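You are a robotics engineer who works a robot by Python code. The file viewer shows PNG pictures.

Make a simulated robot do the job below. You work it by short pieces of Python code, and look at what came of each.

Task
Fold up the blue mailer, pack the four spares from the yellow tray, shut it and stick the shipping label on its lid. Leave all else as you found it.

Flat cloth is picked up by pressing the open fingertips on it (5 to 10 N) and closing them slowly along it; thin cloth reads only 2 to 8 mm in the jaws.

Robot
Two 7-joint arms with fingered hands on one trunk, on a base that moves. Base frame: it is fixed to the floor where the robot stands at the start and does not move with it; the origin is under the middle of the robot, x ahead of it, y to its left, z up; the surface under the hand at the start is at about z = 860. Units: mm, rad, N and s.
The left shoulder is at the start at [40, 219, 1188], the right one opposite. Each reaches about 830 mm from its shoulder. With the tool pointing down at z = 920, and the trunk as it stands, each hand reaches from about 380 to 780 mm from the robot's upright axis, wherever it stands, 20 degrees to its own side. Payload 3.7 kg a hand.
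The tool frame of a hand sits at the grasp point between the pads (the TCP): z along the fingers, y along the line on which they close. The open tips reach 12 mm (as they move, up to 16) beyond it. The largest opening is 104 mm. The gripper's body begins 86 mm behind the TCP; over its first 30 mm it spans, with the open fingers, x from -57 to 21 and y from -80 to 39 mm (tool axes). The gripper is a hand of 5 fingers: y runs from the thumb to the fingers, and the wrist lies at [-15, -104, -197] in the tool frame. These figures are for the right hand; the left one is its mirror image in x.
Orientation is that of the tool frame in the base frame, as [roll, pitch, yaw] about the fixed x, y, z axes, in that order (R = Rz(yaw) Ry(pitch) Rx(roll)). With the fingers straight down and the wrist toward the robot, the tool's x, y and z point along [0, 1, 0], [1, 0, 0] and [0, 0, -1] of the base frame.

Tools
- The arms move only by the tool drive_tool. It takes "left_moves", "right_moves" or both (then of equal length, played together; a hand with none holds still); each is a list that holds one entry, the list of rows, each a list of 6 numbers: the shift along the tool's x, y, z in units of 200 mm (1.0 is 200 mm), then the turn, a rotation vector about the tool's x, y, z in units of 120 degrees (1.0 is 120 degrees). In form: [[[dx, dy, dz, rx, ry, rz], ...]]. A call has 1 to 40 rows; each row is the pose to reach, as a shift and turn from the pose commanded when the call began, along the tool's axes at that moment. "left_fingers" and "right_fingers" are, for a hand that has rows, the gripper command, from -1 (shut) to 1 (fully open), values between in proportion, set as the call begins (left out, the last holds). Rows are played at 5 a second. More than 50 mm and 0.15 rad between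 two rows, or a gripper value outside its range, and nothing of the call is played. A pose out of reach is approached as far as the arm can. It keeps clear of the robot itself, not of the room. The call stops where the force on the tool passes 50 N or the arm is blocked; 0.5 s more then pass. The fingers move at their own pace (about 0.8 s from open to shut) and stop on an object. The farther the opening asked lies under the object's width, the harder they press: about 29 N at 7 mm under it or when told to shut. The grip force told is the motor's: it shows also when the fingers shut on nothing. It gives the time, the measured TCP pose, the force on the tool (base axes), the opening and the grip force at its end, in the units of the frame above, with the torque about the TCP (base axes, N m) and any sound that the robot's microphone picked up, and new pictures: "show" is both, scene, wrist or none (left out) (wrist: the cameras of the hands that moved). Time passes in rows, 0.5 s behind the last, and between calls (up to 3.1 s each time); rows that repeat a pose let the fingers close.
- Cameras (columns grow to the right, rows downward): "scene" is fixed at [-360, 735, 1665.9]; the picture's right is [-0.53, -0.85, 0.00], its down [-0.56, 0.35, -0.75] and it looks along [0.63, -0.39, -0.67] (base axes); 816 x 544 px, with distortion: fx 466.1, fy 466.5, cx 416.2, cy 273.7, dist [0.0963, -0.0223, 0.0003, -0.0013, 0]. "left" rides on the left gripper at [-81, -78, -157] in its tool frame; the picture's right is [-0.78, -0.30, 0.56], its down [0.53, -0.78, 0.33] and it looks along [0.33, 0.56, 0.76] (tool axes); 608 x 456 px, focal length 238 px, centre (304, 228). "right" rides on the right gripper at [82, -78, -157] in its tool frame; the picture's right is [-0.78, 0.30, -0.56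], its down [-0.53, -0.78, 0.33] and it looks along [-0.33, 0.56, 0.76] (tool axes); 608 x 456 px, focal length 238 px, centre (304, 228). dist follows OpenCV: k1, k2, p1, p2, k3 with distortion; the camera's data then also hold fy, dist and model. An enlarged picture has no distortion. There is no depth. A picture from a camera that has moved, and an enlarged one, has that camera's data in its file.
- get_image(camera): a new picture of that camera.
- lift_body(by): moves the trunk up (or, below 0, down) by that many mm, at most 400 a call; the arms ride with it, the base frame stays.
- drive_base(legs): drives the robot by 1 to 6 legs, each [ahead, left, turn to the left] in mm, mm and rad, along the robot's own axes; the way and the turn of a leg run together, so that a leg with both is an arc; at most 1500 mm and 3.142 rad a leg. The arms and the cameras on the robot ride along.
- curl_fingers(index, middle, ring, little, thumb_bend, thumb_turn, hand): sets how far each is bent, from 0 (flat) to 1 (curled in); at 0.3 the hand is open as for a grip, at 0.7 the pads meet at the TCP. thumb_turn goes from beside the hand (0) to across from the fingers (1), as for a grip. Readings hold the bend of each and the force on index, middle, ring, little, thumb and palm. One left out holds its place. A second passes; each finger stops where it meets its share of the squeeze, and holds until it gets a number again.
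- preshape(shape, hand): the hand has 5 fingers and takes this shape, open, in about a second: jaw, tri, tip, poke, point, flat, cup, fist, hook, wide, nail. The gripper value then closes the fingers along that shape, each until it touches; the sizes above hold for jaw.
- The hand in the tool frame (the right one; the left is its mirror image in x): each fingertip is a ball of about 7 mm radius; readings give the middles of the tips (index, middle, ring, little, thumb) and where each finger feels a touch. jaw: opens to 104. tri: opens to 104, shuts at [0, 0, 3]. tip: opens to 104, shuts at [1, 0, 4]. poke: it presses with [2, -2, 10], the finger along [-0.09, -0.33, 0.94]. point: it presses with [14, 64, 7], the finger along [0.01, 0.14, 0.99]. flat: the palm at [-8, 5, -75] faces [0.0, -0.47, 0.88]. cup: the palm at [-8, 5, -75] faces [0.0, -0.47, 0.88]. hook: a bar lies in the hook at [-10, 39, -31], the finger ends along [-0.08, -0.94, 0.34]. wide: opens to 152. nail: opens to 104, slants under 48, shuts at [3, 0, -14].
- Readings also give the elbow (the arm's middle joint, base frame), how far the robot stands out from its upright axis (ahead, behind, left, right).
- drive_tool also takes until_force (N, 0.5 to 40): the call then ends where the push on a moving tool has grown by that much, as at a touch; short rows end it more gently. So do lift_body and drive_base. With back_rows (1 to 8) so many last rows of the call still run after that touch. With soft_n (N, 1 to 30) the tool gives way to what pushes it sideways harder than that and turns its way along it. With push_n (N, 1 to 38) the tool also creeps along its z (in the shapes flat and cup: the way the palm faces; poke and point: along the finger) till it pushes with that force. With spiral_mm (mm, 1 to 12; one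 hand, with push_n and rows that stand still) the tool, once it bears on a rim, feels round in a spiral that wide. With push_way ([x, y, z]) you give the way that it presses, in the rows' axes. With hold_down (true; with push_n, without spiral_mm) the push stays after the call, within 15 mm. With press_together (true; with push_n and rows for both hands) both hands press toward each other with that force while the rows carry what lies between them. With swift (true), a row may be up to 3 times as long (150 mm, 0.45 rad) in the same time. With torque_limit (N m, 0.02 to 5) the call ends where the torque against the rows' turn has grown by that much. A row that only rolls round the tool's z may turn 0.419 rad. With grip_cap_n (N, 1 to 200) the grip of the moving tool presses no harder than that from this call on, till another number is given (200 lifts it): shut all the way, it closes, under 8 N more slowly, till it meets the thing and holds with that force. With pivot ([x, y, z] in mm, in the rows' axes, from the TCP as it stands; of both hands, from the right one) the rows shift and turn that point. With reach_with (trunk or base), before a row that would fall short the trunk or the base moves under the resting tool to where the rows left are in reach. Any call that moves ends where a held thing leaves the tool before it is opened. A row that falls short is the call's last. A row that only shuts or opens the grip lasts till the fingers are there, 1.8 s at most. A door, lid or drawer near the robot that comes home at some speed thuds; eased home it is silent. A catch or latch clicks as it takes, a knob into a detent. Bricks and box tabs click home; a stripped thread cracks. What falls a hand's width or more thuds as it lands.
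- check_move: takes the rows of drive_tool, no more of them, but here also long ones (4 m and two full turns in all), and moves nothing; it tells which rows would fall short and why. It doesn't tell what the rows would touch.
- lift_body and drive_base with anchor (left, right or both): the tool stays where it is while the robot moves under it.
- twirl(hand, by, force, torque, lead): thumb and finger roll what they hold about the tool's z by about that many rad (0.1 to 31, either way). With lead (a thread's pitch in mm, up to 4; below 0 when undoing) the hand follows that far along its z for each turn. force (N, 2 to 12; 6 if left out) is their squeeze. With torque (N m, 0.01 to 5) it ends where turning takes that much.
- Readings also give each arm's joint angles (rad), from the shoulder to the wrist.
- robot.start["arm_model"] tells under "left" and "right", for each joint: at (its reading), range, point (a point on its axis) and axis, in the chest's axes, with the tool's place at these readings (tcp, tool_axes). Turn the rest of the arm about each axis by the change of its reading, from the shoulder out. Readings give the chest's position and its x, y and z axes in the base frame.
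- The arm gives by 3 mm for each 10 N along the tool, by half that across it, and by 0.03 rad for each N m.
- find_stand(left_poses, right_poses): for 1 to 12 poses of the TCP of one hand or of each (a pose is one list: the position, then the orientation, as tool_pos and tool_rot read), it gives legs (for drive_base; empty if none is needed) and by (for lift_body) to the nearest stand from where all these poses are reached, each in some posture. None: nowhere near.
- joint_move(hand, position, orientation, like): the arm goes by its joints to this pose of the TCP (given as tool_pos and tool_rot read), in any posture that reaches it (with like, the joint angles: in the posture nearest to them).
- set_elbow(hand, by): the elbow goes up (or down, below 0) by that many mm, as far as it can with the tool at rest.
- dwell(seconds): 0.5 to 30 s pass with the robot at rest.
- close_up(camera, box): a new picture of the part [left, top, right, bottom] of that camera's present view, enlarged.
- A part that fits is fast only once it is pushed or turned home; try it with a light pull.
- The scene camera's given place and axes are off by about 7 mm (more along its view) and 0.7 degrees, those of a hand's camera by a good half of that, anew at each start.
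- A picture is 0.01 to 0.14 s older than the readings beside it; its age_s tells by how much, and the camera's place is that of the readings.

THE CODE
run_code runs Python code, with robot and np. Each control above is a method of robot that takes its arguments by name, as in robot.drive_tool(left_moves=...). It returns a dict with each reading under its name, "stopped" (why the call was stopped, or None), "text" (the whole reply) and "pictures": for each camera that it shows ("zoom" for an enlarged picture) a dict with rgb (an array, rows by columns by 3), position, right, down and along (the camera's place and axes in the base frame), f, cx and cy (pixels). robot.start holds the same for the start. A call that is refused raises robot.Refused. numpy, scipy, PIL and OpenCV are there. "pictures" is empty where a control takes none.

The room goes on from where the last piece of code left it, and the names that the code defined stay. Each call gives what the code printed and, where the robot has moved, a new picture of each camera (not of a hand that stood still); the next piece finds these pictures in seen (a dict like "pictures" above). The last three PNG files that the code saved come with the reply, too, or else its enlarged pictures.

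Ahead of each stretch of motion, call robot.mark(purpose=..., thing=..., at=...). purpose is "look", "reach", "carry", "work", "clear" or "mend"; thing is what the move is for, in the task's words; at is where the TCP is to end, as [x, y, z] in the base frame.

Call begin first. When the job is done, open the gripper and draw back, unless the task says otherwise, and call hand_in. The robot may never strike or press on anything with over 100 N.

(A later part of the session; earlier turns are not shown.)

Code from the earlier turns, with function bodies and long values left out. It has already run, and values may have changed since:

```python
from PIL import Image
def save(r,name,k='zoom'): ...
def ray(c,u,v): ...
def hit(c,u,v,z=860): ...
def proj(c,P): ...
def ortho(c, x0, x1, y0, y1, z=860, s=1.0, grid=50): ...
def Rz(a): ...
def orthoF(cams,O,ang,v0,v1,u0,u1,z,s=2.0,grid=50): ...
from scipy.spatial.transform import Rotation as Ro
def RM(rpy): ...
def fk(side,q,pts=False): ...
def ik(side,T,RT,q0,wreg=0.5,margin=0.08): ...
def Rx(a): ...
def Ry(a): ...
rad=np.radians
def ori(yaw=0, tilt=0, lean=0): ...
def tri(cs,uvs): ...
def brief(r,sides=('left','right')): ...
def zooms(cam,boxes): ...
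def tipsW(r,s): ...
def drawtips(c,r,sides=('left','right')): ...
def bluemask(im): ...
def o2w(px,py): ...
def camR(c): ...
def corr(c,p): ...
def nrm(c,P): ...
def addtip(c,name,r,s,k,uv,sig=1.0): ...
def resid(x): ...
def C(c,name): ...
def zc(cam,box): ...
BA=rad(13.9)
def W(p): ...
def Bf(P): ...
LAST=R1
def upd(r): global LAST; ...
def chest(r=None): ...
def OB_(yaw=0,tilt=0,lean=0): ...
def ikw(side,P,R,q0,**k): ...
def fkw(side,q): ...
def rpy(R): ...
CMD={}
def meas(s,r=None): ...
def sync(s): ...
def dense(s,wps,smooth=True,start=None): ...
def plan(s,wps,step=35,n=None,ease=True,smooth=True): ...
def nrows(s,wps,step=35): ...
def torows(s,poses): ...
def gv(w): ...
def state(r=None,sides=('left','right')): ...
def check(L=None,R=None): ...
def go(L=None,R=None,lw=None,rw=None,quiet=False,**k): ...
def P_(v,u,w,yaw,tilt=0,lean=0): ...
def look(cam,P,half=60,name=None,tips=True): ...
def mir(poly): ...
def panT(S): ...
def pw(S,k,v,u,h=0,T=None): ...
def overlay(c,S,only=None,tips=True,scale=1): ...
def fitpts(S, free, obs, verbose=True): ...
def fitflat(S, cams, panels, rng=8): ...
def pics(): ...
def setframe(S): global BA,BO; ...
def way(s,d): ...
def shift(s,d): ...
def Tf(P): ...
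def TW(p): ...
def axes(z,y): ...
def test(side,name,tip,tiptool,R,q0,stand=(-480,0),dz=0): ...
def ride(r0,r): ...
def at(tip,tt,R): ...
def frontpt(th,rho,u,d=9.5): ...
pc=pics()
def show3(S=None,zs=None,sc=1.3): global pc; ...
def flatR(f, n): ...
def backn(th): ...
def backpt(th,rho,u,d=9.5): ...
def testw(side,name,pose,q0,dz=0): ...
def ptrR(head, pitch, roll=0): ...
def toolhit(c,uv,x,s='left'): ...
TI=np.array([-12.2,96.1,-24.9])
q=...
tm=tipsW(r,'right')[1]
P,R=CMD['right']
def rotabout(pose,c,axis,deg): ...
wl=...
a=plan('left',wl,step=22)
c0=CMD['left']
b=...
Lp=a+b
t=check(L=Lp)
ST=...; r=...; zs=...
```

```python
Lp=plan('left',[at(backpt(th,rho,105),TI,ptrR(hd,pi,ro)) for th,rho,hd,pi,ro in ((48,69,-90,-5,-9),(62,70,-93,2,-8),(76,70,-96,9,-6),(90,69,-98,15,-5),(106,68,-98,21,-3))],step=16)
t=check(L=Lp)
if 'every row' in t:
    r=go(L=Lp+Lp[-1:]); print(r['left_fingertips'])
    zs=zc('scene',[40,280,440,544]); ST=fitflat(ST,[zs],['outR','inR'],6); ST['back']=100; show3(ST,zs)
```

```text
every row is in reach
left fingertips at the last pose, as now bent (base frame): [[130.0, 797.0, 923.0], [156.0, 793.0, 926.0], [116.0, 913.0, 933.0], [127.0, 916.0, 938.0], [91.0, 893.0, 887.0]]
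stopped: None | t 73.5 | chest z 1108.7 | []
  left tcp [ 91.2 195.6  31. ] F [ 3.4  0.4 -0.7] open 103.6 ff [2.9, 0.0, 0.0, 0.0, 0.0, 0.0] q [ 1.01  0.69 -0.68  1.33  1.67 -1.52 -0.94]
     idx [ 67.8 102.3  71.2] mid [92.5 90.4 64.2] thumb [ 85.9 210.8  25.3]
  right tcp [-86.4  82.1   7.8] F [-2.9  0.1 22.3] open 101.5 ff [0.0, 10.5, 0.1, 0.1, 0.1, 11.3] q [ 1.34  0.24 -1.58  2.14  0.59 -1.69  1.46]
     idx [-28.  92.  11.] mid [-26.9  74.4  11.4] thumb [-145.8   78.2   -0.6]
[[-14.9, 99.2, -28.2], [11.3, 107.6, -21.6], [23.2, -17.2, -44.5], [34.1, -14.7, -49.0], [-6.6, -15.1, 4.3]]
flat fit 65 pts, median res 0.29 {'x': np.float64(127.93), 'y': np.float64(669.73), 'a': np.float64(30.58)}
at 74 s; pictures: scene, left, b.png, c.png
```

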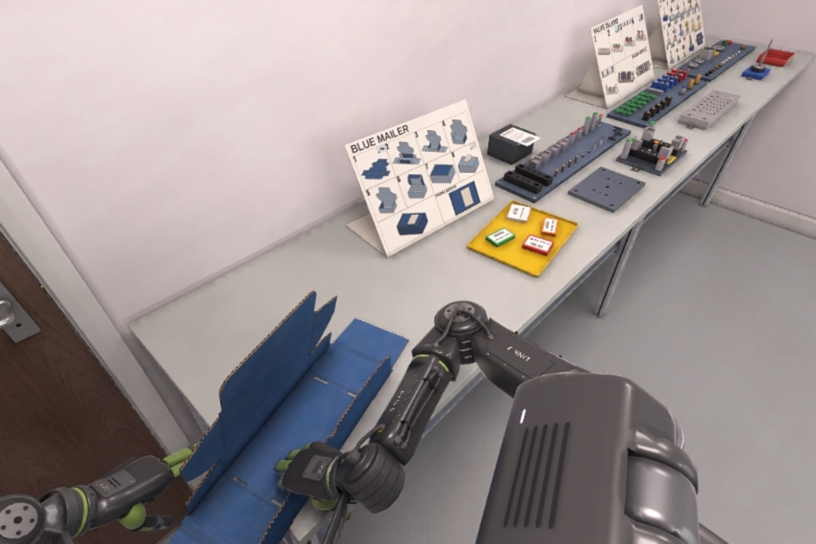

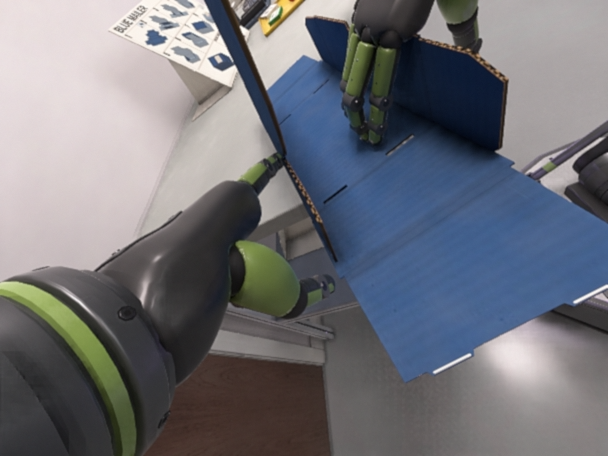

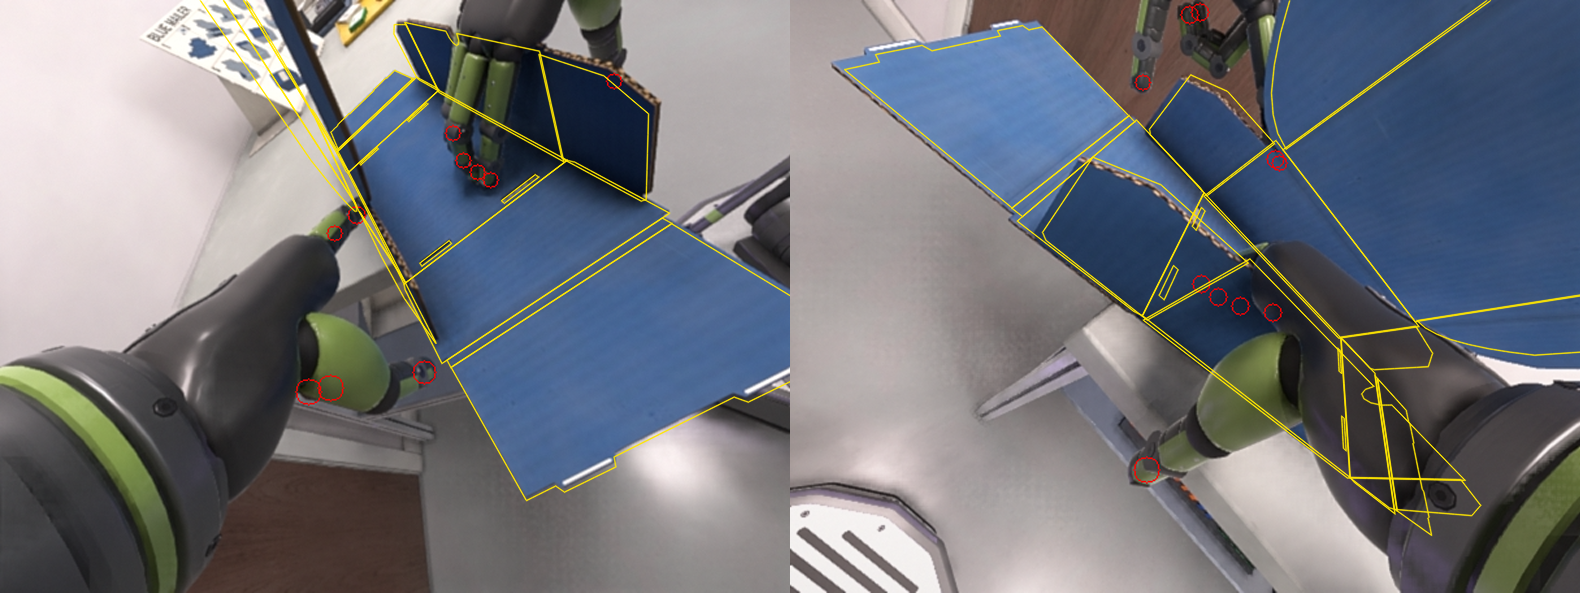

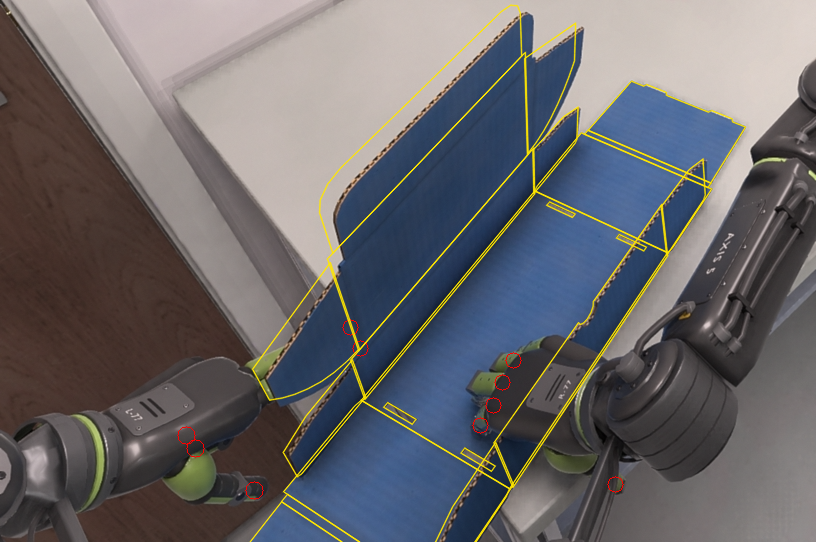

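```python
setframe(ST)
Lp=plan('left',[at(backpt(th,rho,104),TI,ptrR(hd,pi,ro)) for th,rho,hd,pi,ro in ((118,67,-97,24,-2),(130,66,-96,27,0),(141,66,-95,29,0))],step=12)
t=check(L=Lp)
if 'every row' in t:
    r=go(L=Lp+Lp[-1:]); print(r['left_fingertips'])
    zs=zc('scene',[40,280,440,544]); ST['back']=136; show3(ST,zs)
```

```text
every row is in reach
left fingertips at the last pose, as now bent (base frame): [[97.0, 769.0, 913.0], [128.0, 774.0, 906.0], [85.0, 892.0, 931.0], [96.0, 895.0, 936.0], [59.0, 878.0, 883.0]]
stopped: None | t 75.7 | chest z 1107.8 | []
  left tcp [ 53.  198.   28.2] F [ 1.8 -0.6  4.2] open 97.3 ff [3.6, 0.0, 0.0, 0.0, 0.0, 0.2] q [ 0.97  0.76 -0.71  1.59  1.57 -1.5  -0.76]
     idx [ 42.4 104.5  49.2] mid [55.6 89.7 49. ] thumb [ 47.6 213.7  24. ]
  right tcp [-88.1  81.5   7.8] F [-1.5 -0.3 20.8] open 101.5 ff [0.1, 9.7, 0.0, 0.0, 0.0, 11.4] q [ 1.34  0.24 -1.57  2.14  0.59 -1.69  1.46]
     idx [-29.8  91.9  11. ] mid [-27.2  73.7  11.5] thumb [-147.5   77.2   -0.5]
[[-3.0, 93.9, -21.7], [11.3, 107.6, -21.6], [23.2, -17.2, -44.5], [34.1, -14.7, -49.0], [-6.6, -15.1, 4.3]]
at 76 s; pictures: scene, left, b.png, c.png
```

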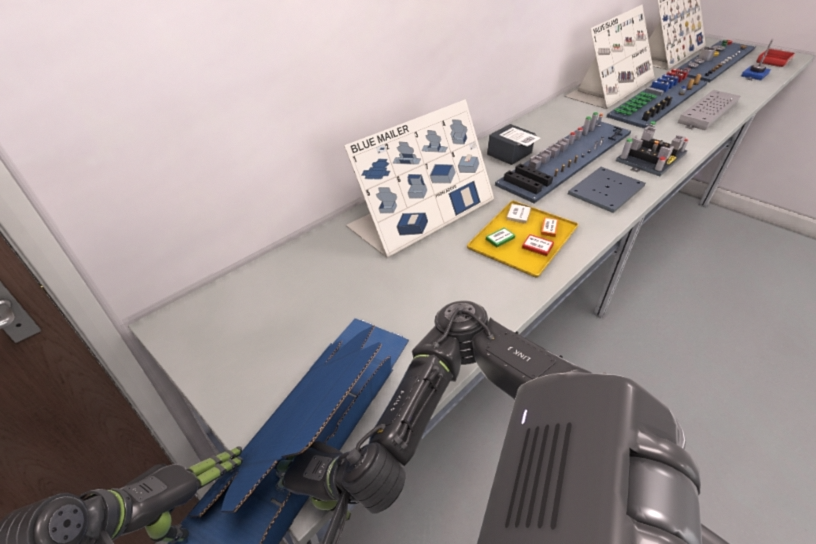

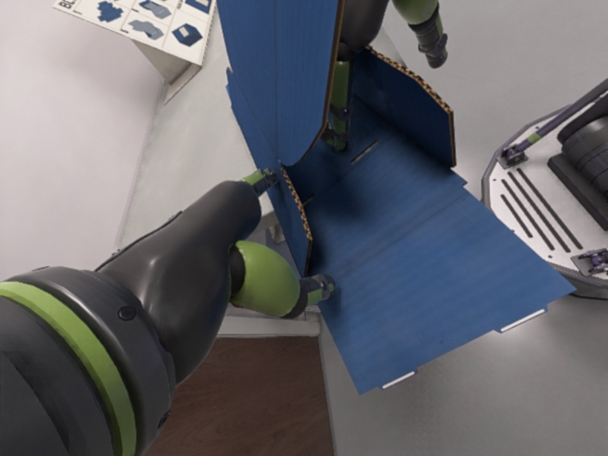

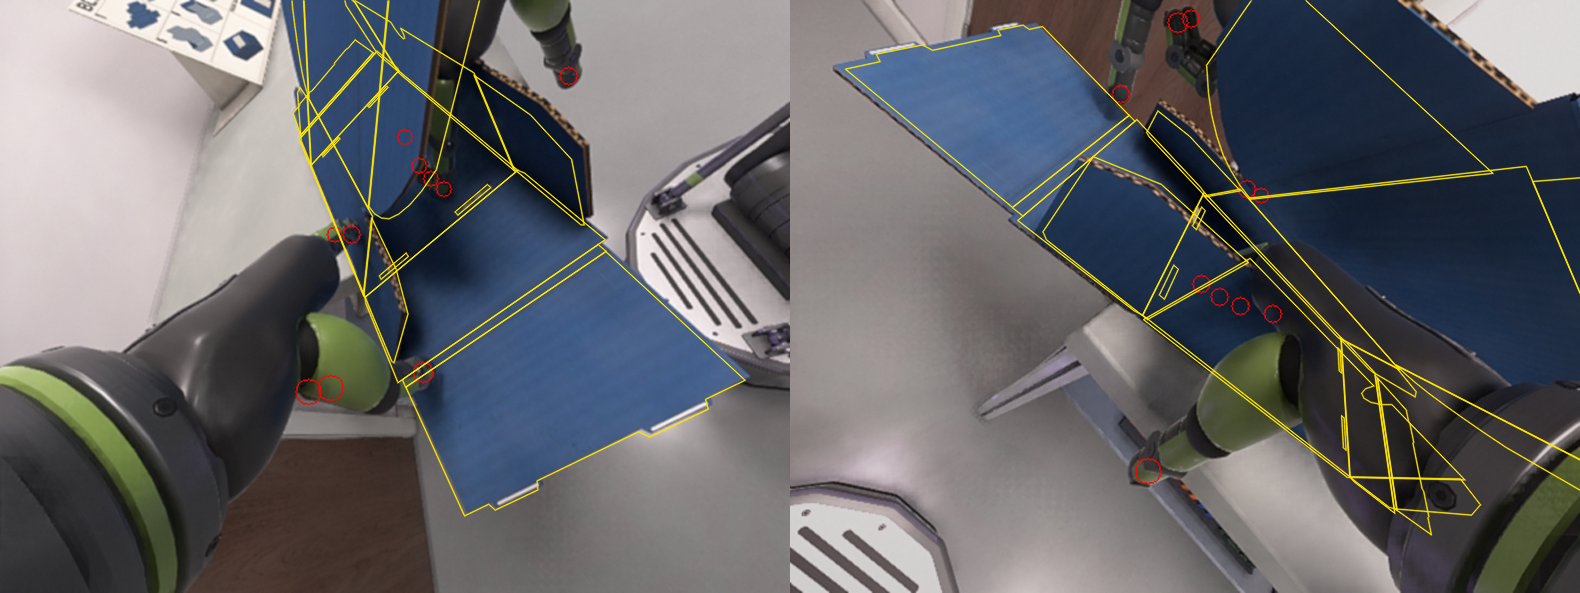

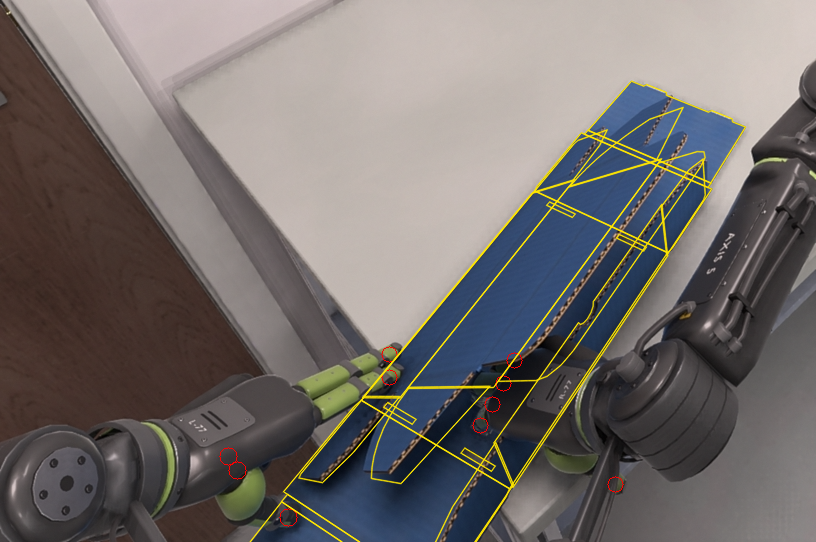

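```python
s_=fitpts(ST,['back','lid'],[(zs,'dustL',275,178.6,0,388,475),(zs,'dustL',221.9,178.6,-1.3,365,470),(zs,'dustR',275,-178.6,0,671,96),(zs,'lid',307,107.3,0,475,370),(zs,'eBL',139.2,187.3,0,320,479),(pc['left'],'eBL',139.2,187.3,0,311,238)])
z2=look('left',W((40,150,40)),70); Image.fromarray(overlay(z2,s_)).save('a.png'); Image.fromarray(overlay(zs,s_)).save('c.png')
```

```text
{'back': 133.8, 'lid': -3.2} res [-1.1 -2.7 -2.6 -0.2  1.8  0.7  1.   1.2  0.7  1.6  0.8  2.5]
at 76 s; pictures: a.png, c.png
```

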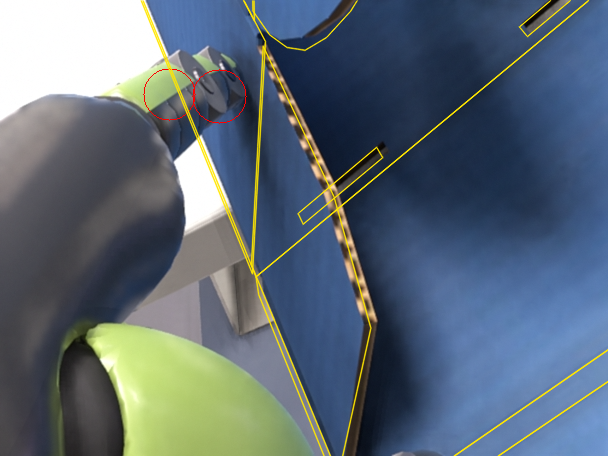

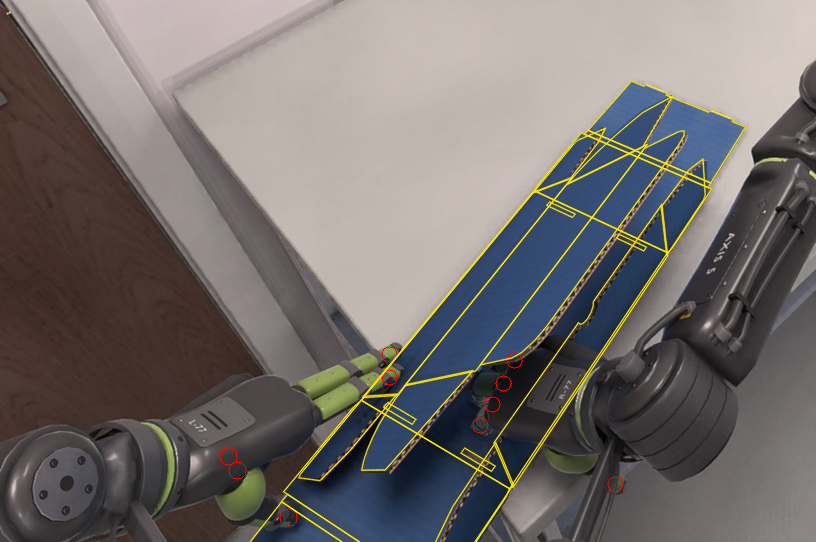

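```python
r=go(L=[shift('left',(-3,0,-3)),shift('left',(-7,0,-6)),shift('left',(-7,0,-6))])
zs=zc('scene',[40,280,440,544]); s_['back']=138; Image.fromarray(overlay(zs,s_)).save('a.png')
ST.update(lid=-3.2)
wl=[at(backpt(th,rho,u,d),TI,ptrR(hd,pi,0)) for th,rho,u,d,hd,pi in ((125,66,104,10,-96,27),(105,66,106,11,-98,24),(84,64,120,12,-100,22))]+[at((100,160,52),TI,ptrR(-102,22,0))]
robot.mark(purpose='reach',thing='left back ear of the blue mailer',at=wl[-1][0].tolist())
Lp=plan('left',wl,step=20); t=check(L=Lp)
if 'every row' in t:
    r=go(L=Lp); print(r['left_fingertips'])
    zs=zc('scene',[40,240,440,544]); ST=fitflat(ST,[zs],['outR','inR'],6); ST['back']=90; show3(ST,zs)
```

```text
stopped: None | t 76.8 | chest z 1108.1 | []
  left tcp [ 48.1 198.8  22.7] F [ 6.6 -1.1  6.8] open 103.2 ff [9.3, 0.0, 0.1, 0.0, 0.0, 0.0] q [ 0.94  0.78 -0.71  1.62  1.57 -1.48 -0.73]
     idx [ 29.3 100.8  49.6] mid [53.  90.6 44. ] thumb [ 42.4 214.2  18.4]
  right tcp [-87.4  81.7   7.8] F [-2.   1.5 21.7] open 101.1 ff [0.0, 9.9, 0.1, 0.1, 0.1, 11.8] q [ 1.34  0.24 -1.57  2.14  0.59 -1.68  1.46]
     idx [-29.1  92.2  10.9] mid [-27.7  74.8  11.1] thumb [-146.8   77.3   -0.4]
every row is in reach
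left fingertips at the last pose, as now bent (base frame): [[133.0, 855.0, 915.0], [159.0, 854.0, 910.0], [129.0, 978.0, 919.0], [140.0, 980.0, 924.0], [104.0, 962.0, 872.0]]
stopped: None | t 79.3 | chest z 1108.0 | []
  left tcp [130.8 248.3  16.9] F [0.5 0.9 0.6] open 99.7 ff [0.0, 0.0, 0.0, 0.0, 0.0, 0.0] q [ 1.09  0.66 -0.67  1.02  1.67 -1.64 -1.29]
     idx [100.2 159.8  53. ] mid [120.5 143.6  50.4] thumb [127.3 263.8  10.9]
  right tcp [-87.7  81.6   7.8] F [-2.7  0.5 21.1] open 101.5 ff [0.1, 9.6, 0.0, 0.1, 0.0, 11.6] q [ 1.34  0.24 -1.57  2.14  0.59 -1.69  1.46]
     idx [-29.4  92.   10.9] mid [-28.   74.6  11.2] thumb [-147.1   77.4   -0.4]
[[-11.9, 96.3, -25.6], [11.3, 107.6, -21.6], [23.2, -17.2, -44.5], [34.1, -14.7, -49.0], [-6.6, -15.1, 4.3]]
flat fit 66 pts, median res 0.12 {'x': np.float64(128.2), 'y': np.float64(670.17), 'a': np.float64(30.63)}
at 79 s; pictures: scene, left, a.png, b.png, c.png
```

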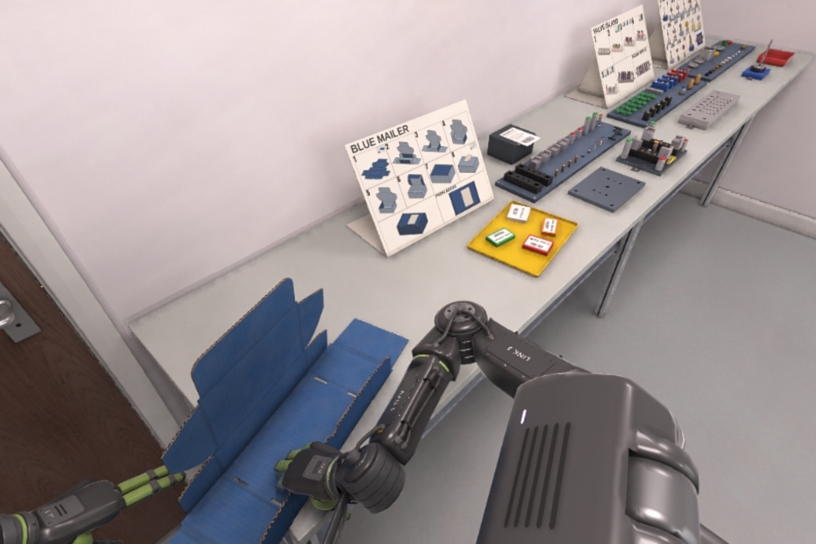

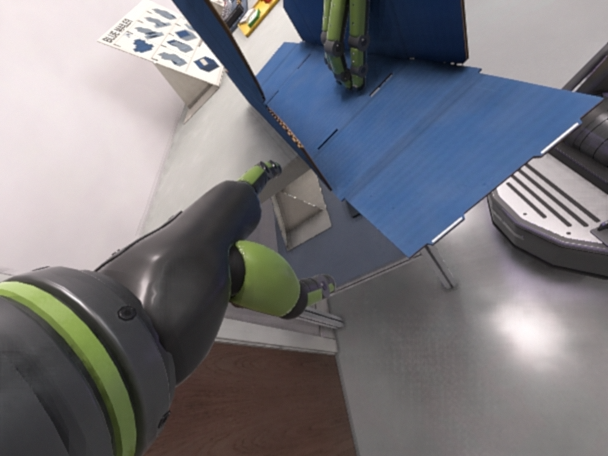

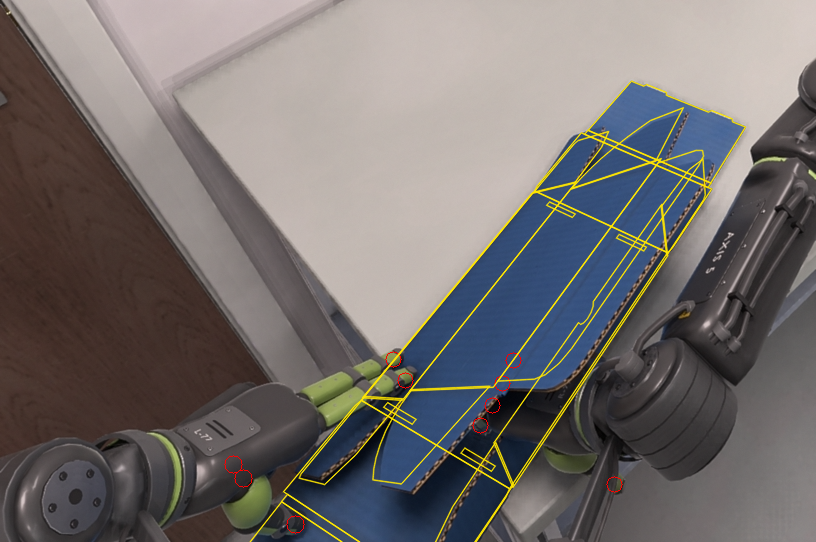

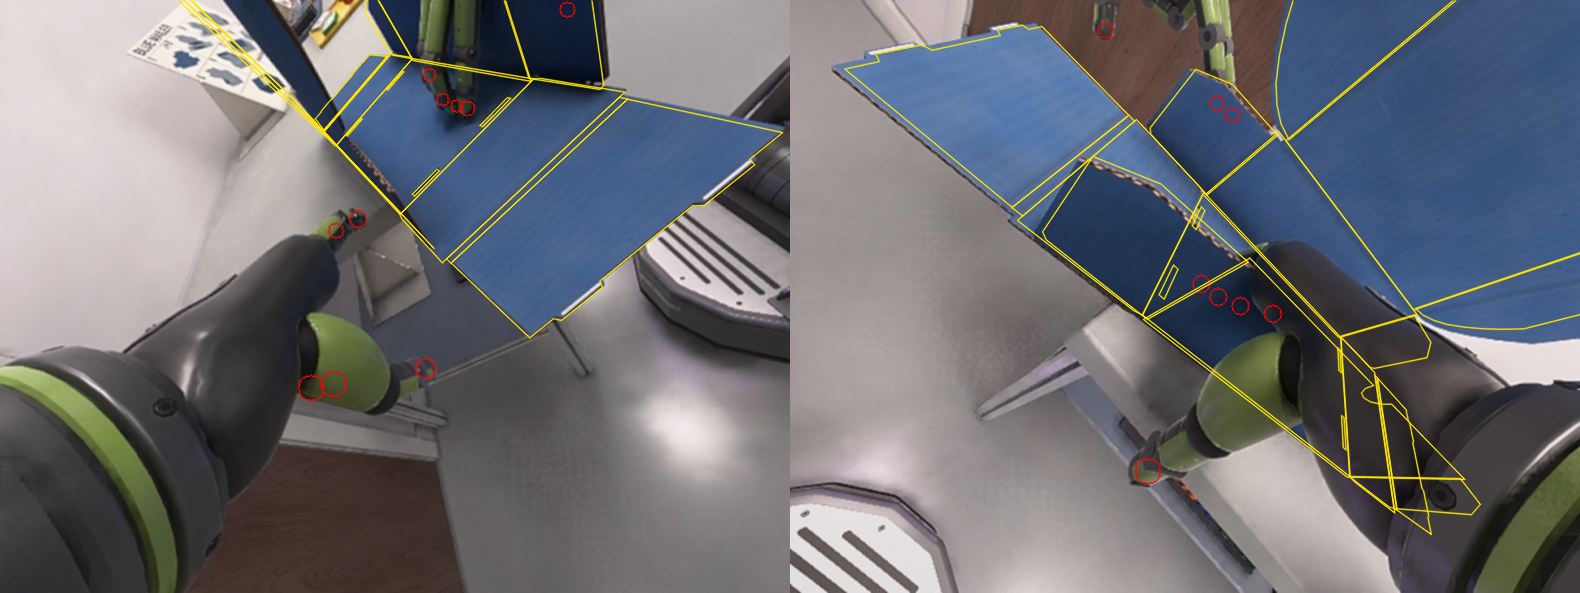

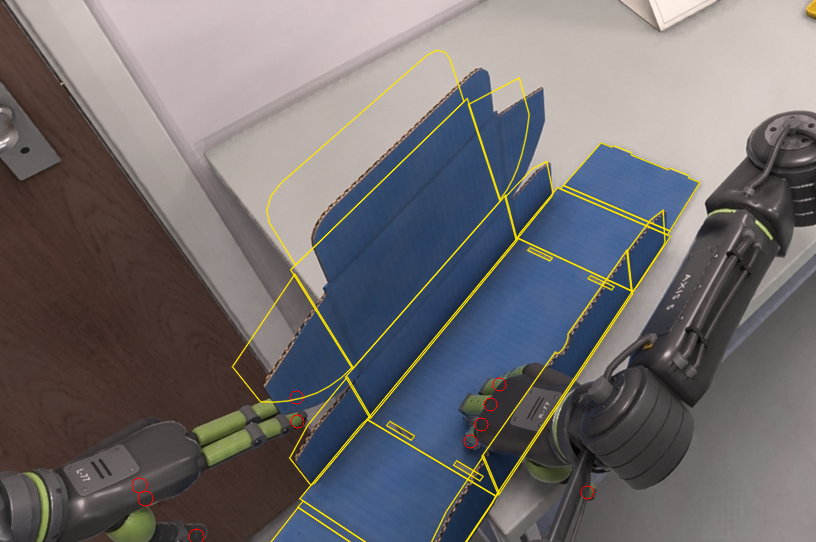

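```python
setframe(ST); sync('right')
robot.mark(purpose='reach',thing='hold the blue mailer floor down',at=W((2,-35,13)).tolist())
wr=[P_(-86,81,30,3,4,-4),P_(-80,72,92,3,3,-2),P_(-48,30,112,2,1),P_(-12,-24,108,0,0)]
Rp=plan('right',wr,step=32); t=check(R=Rp)
if 'every row' in t:
    r=go(R=Rp)
    zs=zc('scene',[40,240,440,544]); ST=fitflat(ST,[zs],['outR','inR'],6); ST.update(back=95,lid=1,front=96); show3(ST,zs)
```

```text
every row is in reach
right fingertips at the last pose, as now bent (base frame): [[179.0, 679.0, 955.0], [187.0, 664.0, 954.0], [197.0, 650.0, 958.0], [203.0, 636.0, 977.0], [80.0, 613.0, 960.0]]
stopped: None | t 81.7 | chest z 1107.8 | []
  left tcp [130.5 247.5  16.5] F [ 0.5 -0.4 -0.3] open 99.7 ff [0.0, 0.0, 0.1, 0.0, 0.1, 0.0] q [ 1.09  0.68 -0.7   1.03  1.7  -1.62 -1.28]
     idx [ 99.8 159.   52.6] mid [120.1 142.9  50. ] thumb [127.  263.   10.5]
  right tcp [-10.6 -22.8  99.4] F [ 0.1 -0.5  0.3] open 101.4 ff [0.1, 0.0, 0.0, 0.1, 0.0, 0.1] q [ 1.45  0.48 -1.25  1.89  1.   -1.56  1.04]
     idx [ 48.1 -16.1  94.9] mid [ 48.4 -33.5  93.7] thumb [-70.7 -23.1  99.4]
flat fit 21 pts, median res 0.08 {'x': np.float64(127.78), 'y': np.float64(669.6), 'a': np.float64(30.78)}
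at 82 s; pictures: scene, right, b.png, c.png
```

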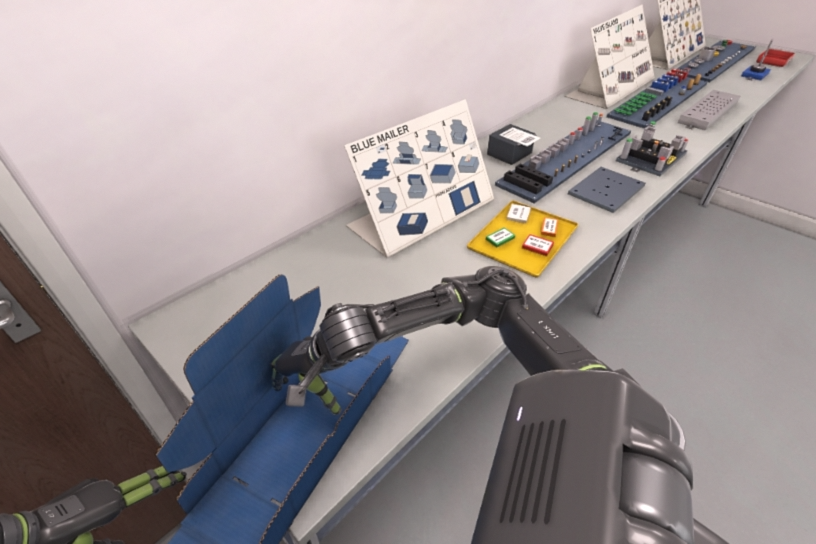

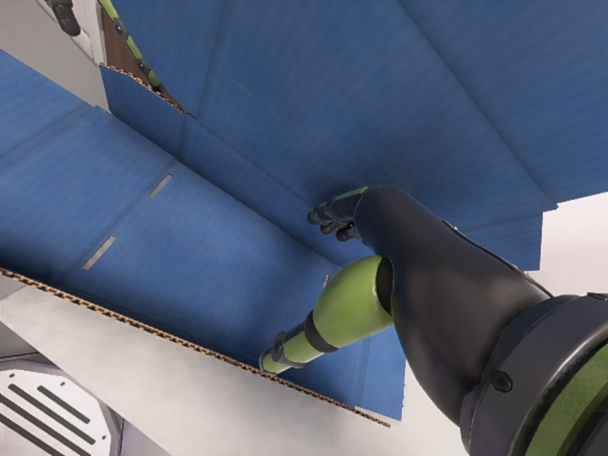

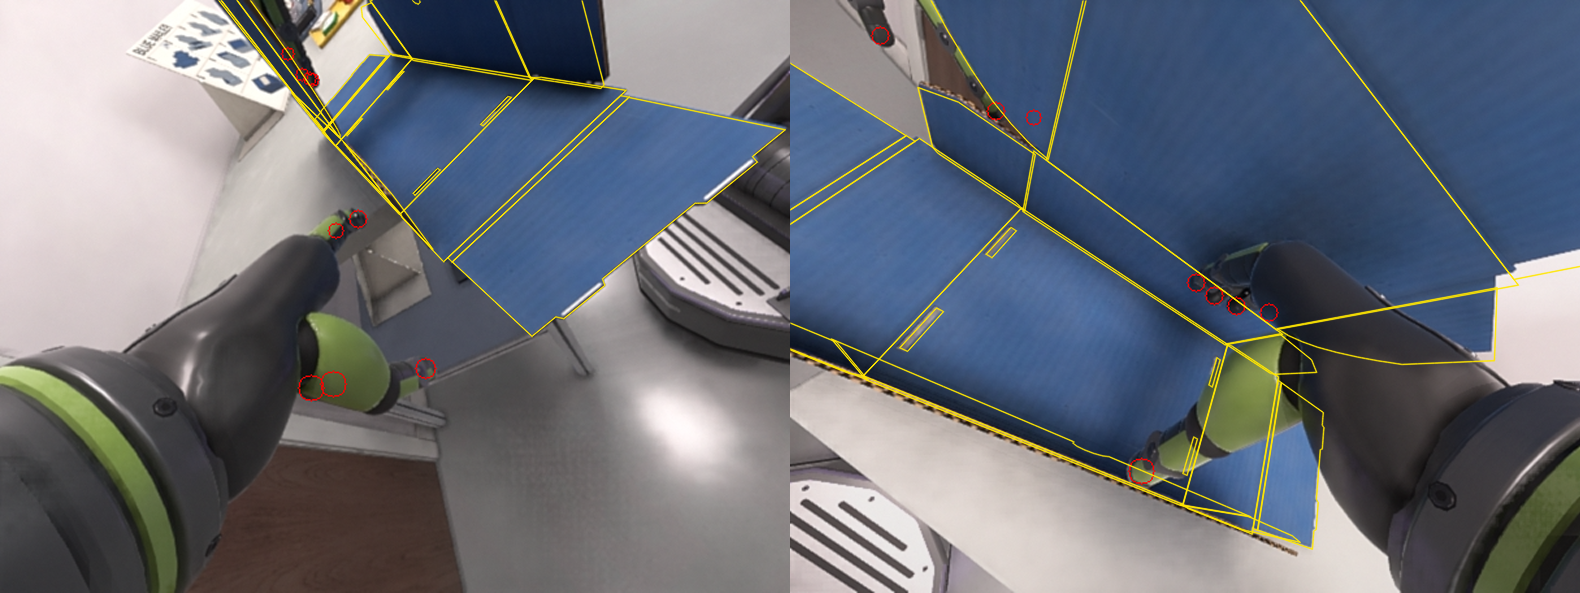

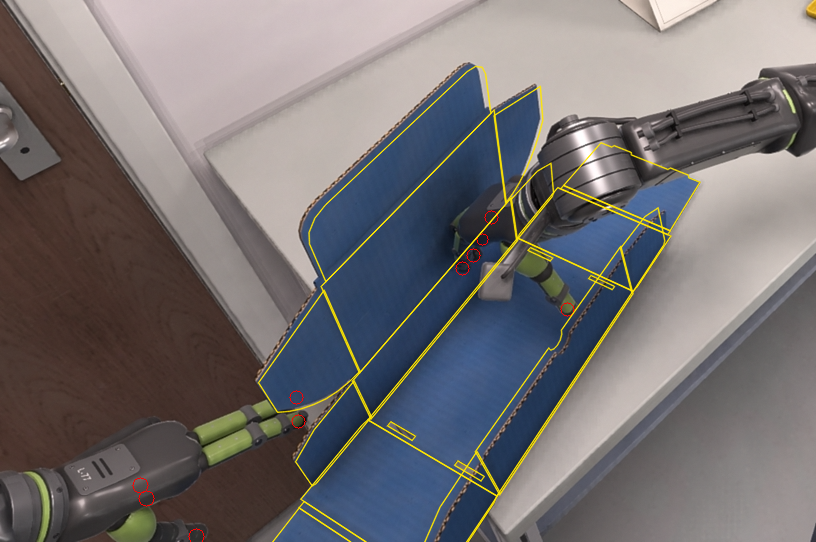

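```python
_go=go
def go(L=None,R=None,**k):
    r=_go(L,R,**k)
    for s,X in (('left',L),('right',R)):
        if X and np.linalg.norm(r[s+'_contact_force'])<1.6 and max(r[s+'_finger forces'])<0.5 and np.linalg.norm(meas(s)[0]-CMD[s][0])>2.0: sync(s)
    return r
sync('right'); ST.update(front=90,back=94.5,lid=-0.5)
Rp=plan('right',[P_(-3,-32,80,0),P_(-1,-35,45,0),P_(1,-35,18,0)],step=25)
r=go(R=Rp)
robot.mark(purpose='work',thing='hold the blue mailer floor down',at=W((1,-35,12)).tolist())
r=go(R=[P_(1,-35,14,0)]+[P_(1,-35,12,0)]*4,push_n=16,hold_down=True)
zs=zc('scene',[40,240,440,544]); show3(ST,zs)
```

```text
stopped: None | t 83.0 | chest z 1106.2 | []
  left tcp [130.6 247.3  16.7] F [ 0.8  0.2 -0.2] open 99.7 ff [0.1, 0.0, 0.1, 0.1, 0.1, 0.1] q [ 1.1   0.68 -0.7   1.03  1.7  -1.63 -1.28]
     idx [ 99.9 158.8  52.8] mid [120.3 142.7  50.2] thumb [127.1 262.9  10.7]
  right tcp [  0.4 -36.7  16.4] F [ 0.2 -0.3  0.2] open 101.4 ff [0.1, 0.0, 0.1, 0.1, 0.0, 0.0] q [ 1.31  0.52 -1.35  1.88  0.82 -1.4   1.06]
     idx [ 59.3 -30.2  13.6] mid [ 59.4 -47.6  12.3] thumb [-59.7 -36.5  14.7]
stopped: None | t 84.5 | chest z 1106.2 | []
  left tcp [129.9 248.2  17.3] F [-0.1  0.1  0.3] open 99.7 ff [0.0, 0.0, 0.1, 0.2, 0.1, 0.0] q [ 1.1   0.67 -0.7   1.02  1.7  -1.63 -1.28]
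     idx [ 99.2 159.7  53.4] mid [119.5 143.6  50.8] thumb [126.4 263.8  11.3]
  right tcp [  1.5 -34.8  12.2] F [-5.5 -1.5 18.5] open 100.5 ff [0.0, 15.7, 0.0, 0.0, 2.2, 0.1] q [ 1.29  0.52 -1.36  1.89  0.77 -1.38  1.08]
     idx [ 60.5 -28.4  11.4] mid [ 58.6 -46.3   9.7] thumb [-58.  -34.    9.6]
at 85 s; pictures: scene, right, b.png, c.png
```

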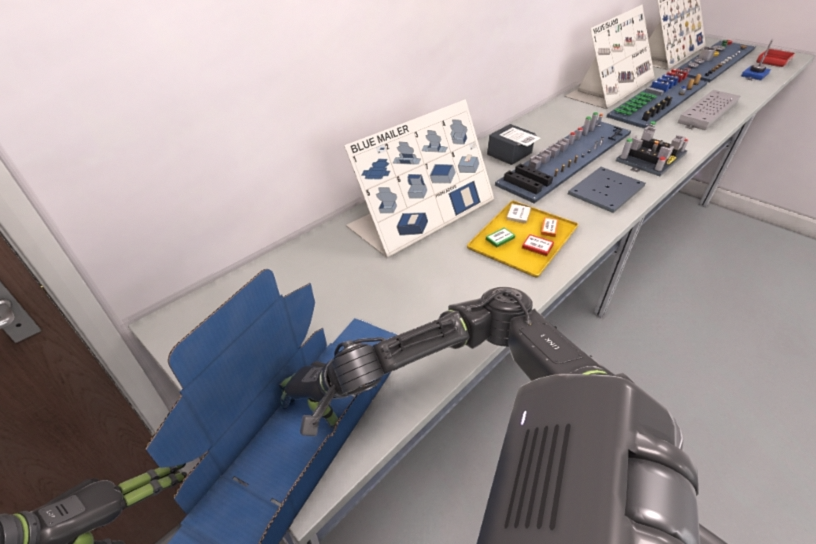

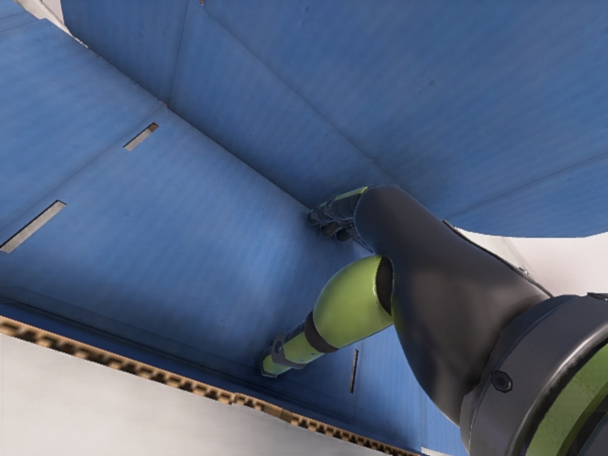

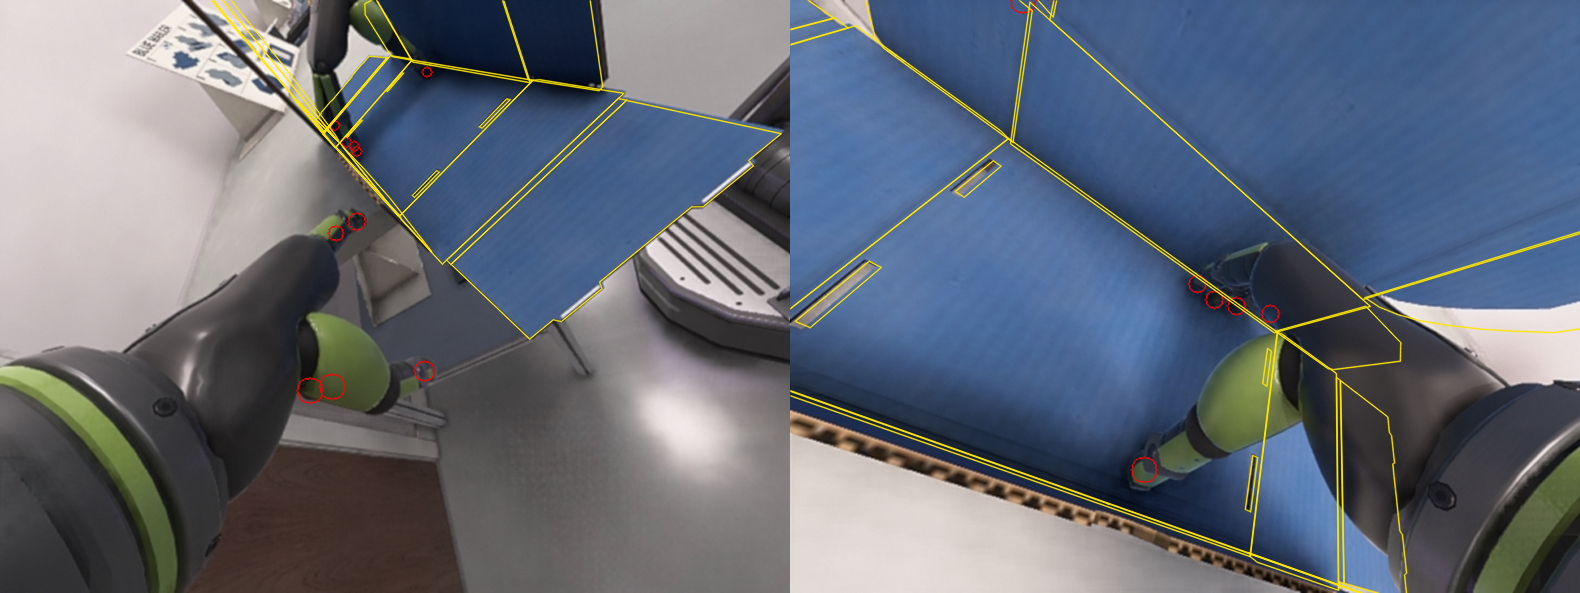

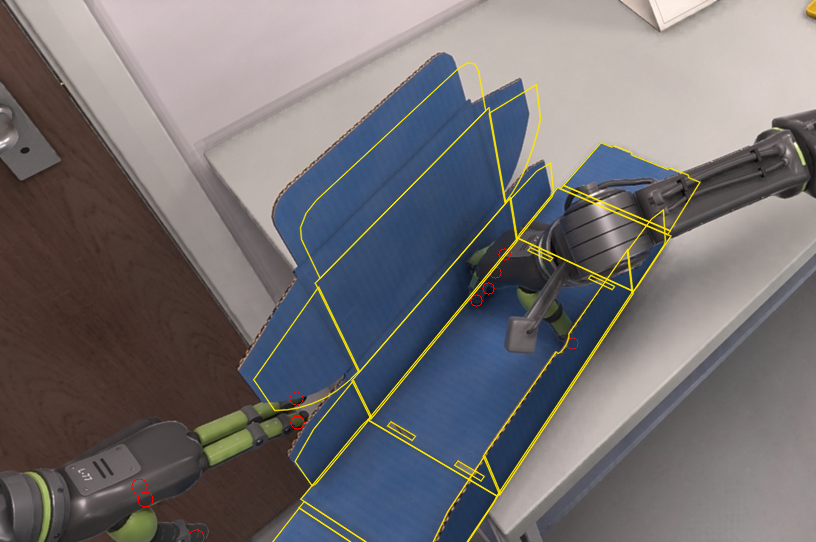

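```python
tm=tipsW(LAST,'right')[1]
r=go(R=[rotabout(CMD['right'],tm,(0,1,0),-d) for d in (0.7,1.5,2.0,2.0,2.0)],push_n=22,hold_down=True,push_way=way('right',(0,0,-1)))
TM=np.array([11.3,107.6,-21.6]); TI=np.array([-12,96.2,-25.3])
def earpt(phi,r,w,sv=1,su=1,d=9.5):
    p=rad(phi); e=np.array([-np.sin(p),np.cos(p)]); n=np.array([np.cos(p),np.sin(p)]); q=np.array([76.3,114.5])+r*e+d*n
    return np.array([q[0]*sv,q[1]*su,w])
def rel(pose,tt): return Bf(pose[0]+pose[1]@np.array(tt))
wl=[at(earpt(-3,56,48),TI,ptrR(-102,27)),at(earpt(20,58,47),TI,ptrR(-98,28)),at(earpt(45,61,47),TI,ptrR(-90,29)),at(earpt(70,50,44),TM,ptrR(-82,30)),at(earpt(92,52,44),TM,ptrR(-73,30)),at(earpt(112,53,44),TM,ptrR(-64,30)),at(earpt(131,54,44),TM,ptrR(-56,30))]
for p in wl:
    o=[]
    for tt in (TI,TM):
        q=rel(p,tt)[:2]-[76.3,114.5]; rr=np.linalg.norm(q); o.append((round(rr),round(np.degrees(np.arctan2(-q[0],q[1])+np.arcsin(9.5/rr)))))
    print(o,np.round(rel(p,(-6.6,-15,4.3))))
Lp=plan('left',wl,step=18); t=check(L=Lp); print(len(Lp))
```

```text
stopped: None | t 86.0 | chest z 1105.8 | []
  left tcp [130.5 247.8  16.1] F [-0.1  0.6  0.2] open 99.7 ff [0.0, 0.0, 0.0, 0.1, 0.1, 0.0] q [ 1.1   0.68 -0.7   1.02  1.7  -1.63 -1.28]
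     idx [ 99.9 159.3  52.2] mid [120.2 143.2  49.6] thumb [127.1 263.4  10.1]
  right tcp [  3.6 -35.4  11.3] F [-0.4 -0.5 21.7] open 96.7 ff [0.1, 6.5, 0.0, 0.0, 15.7, 0.0] q [ 1.28  0.53 -1.36  1.89  0.76 -1.36  1.08]
     idx [ 62.5 -28.9  10.8] mid [ 64.4 -46.2  10.2] thumb [-57.3 -35.4   8.6]
[(57, -3), (51, -29)] [117. 277.  16.]
[(59, 20), (44, -1)] [ 86. 282.  17.]
[(62, 45), (41, 32)] [ 45. 276.  19.]
[(76, 71), (51, 70)] [ -2. 260.  22.]
[(79, 88), (53, 92)] [-29. 235.  22.]
[(79, 105), (54, 112)] [-47. 207.  22.]
[(79, 121), (55, 131)] [-55. 179.  22.]
every row is in reach
left fingertips at the last pose, as now bent (base frame): [[90.0, 744.0, 908.0], [110.0, 759.0, 903.0], [3.0, 822.0, 931.0], [10.0, 831.0, 935.0], [-9.0, 796.0, 882.0]]
22
at 86 s; pictures: scene, right
```

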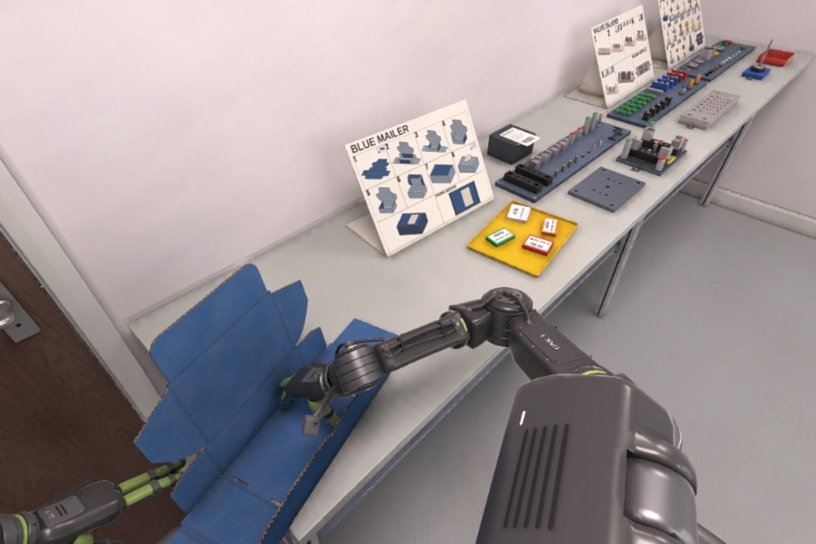

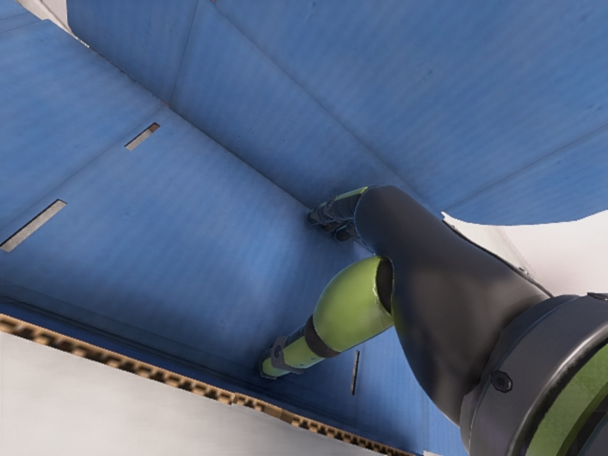

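```python
wl=[at(earpt(-5,56,48),TI,ptrR(-102,27)),at(earpt(20,58,47),TI,ptrR(-98,28)),at(earpt(45,60,47),TI,ptrR(-90,29)),at(earpt(70,47,44),TM,ptrR(-83,30)),at(earpt(92,48,44),TM,ptrR(-76,30)),at(earpt(112,49,44),TM,ptrR(-69,30)),at(earpt(131,50,44),TM,ptrR(-63,30))]
Lp=plan('left',wl,step=20)
robot.mark(purpose='work',thing='fold in the left back ear of the blue mailer',at=wl[-1][0].tolist())
r=go(L=Lp+Lp[-1:]); print(r['left_fingertips'])
zs=zc('scene',[110,330,380,544]); ST.update(back=85,eBL=128); show3(ST,zs)
```

```text
stopped: None | t 91.0 | chest z 1108.2 | []
  left tcp [-26.6 178.6  24.9] F [-0.9  1.4  0.4] open 99.6 ff [0.0, 1.2, 0.1, 0.0, 0.0, 0.0] q [ 0.84  0.9  -0.75  2.14  1.2  -1.36  0.16]
     idx [ 6.7 86.9 45.6] mid [38.1 82.8 50.9] thumb [-39.4 189.2  21.1]
  right tcp [  3.2 -34.1  12.1] F [-0.2 -0.7 20.5] open 94.2 ff [0.1, 8.1, 0.1, 0.1, 13.3, 0.1] q [ 1.28  0.53 -1.36  1.89  0.76 -1.36  1.07]
     idx [ 62.1 -27.1  12. ] mid [ 62.1 -45.1  10. ] thumb [-58.8 -35.    9.5]
[[-12.0, 96.1, -23.9], [14.1, 113.8, -29.9], [23.2, -17.2, -44.5], [34.1, -14.7, -49.0], [-6.6, -15.1, 4.3]]
at 91 s; pictures: scene, left, b.png, c.png
```

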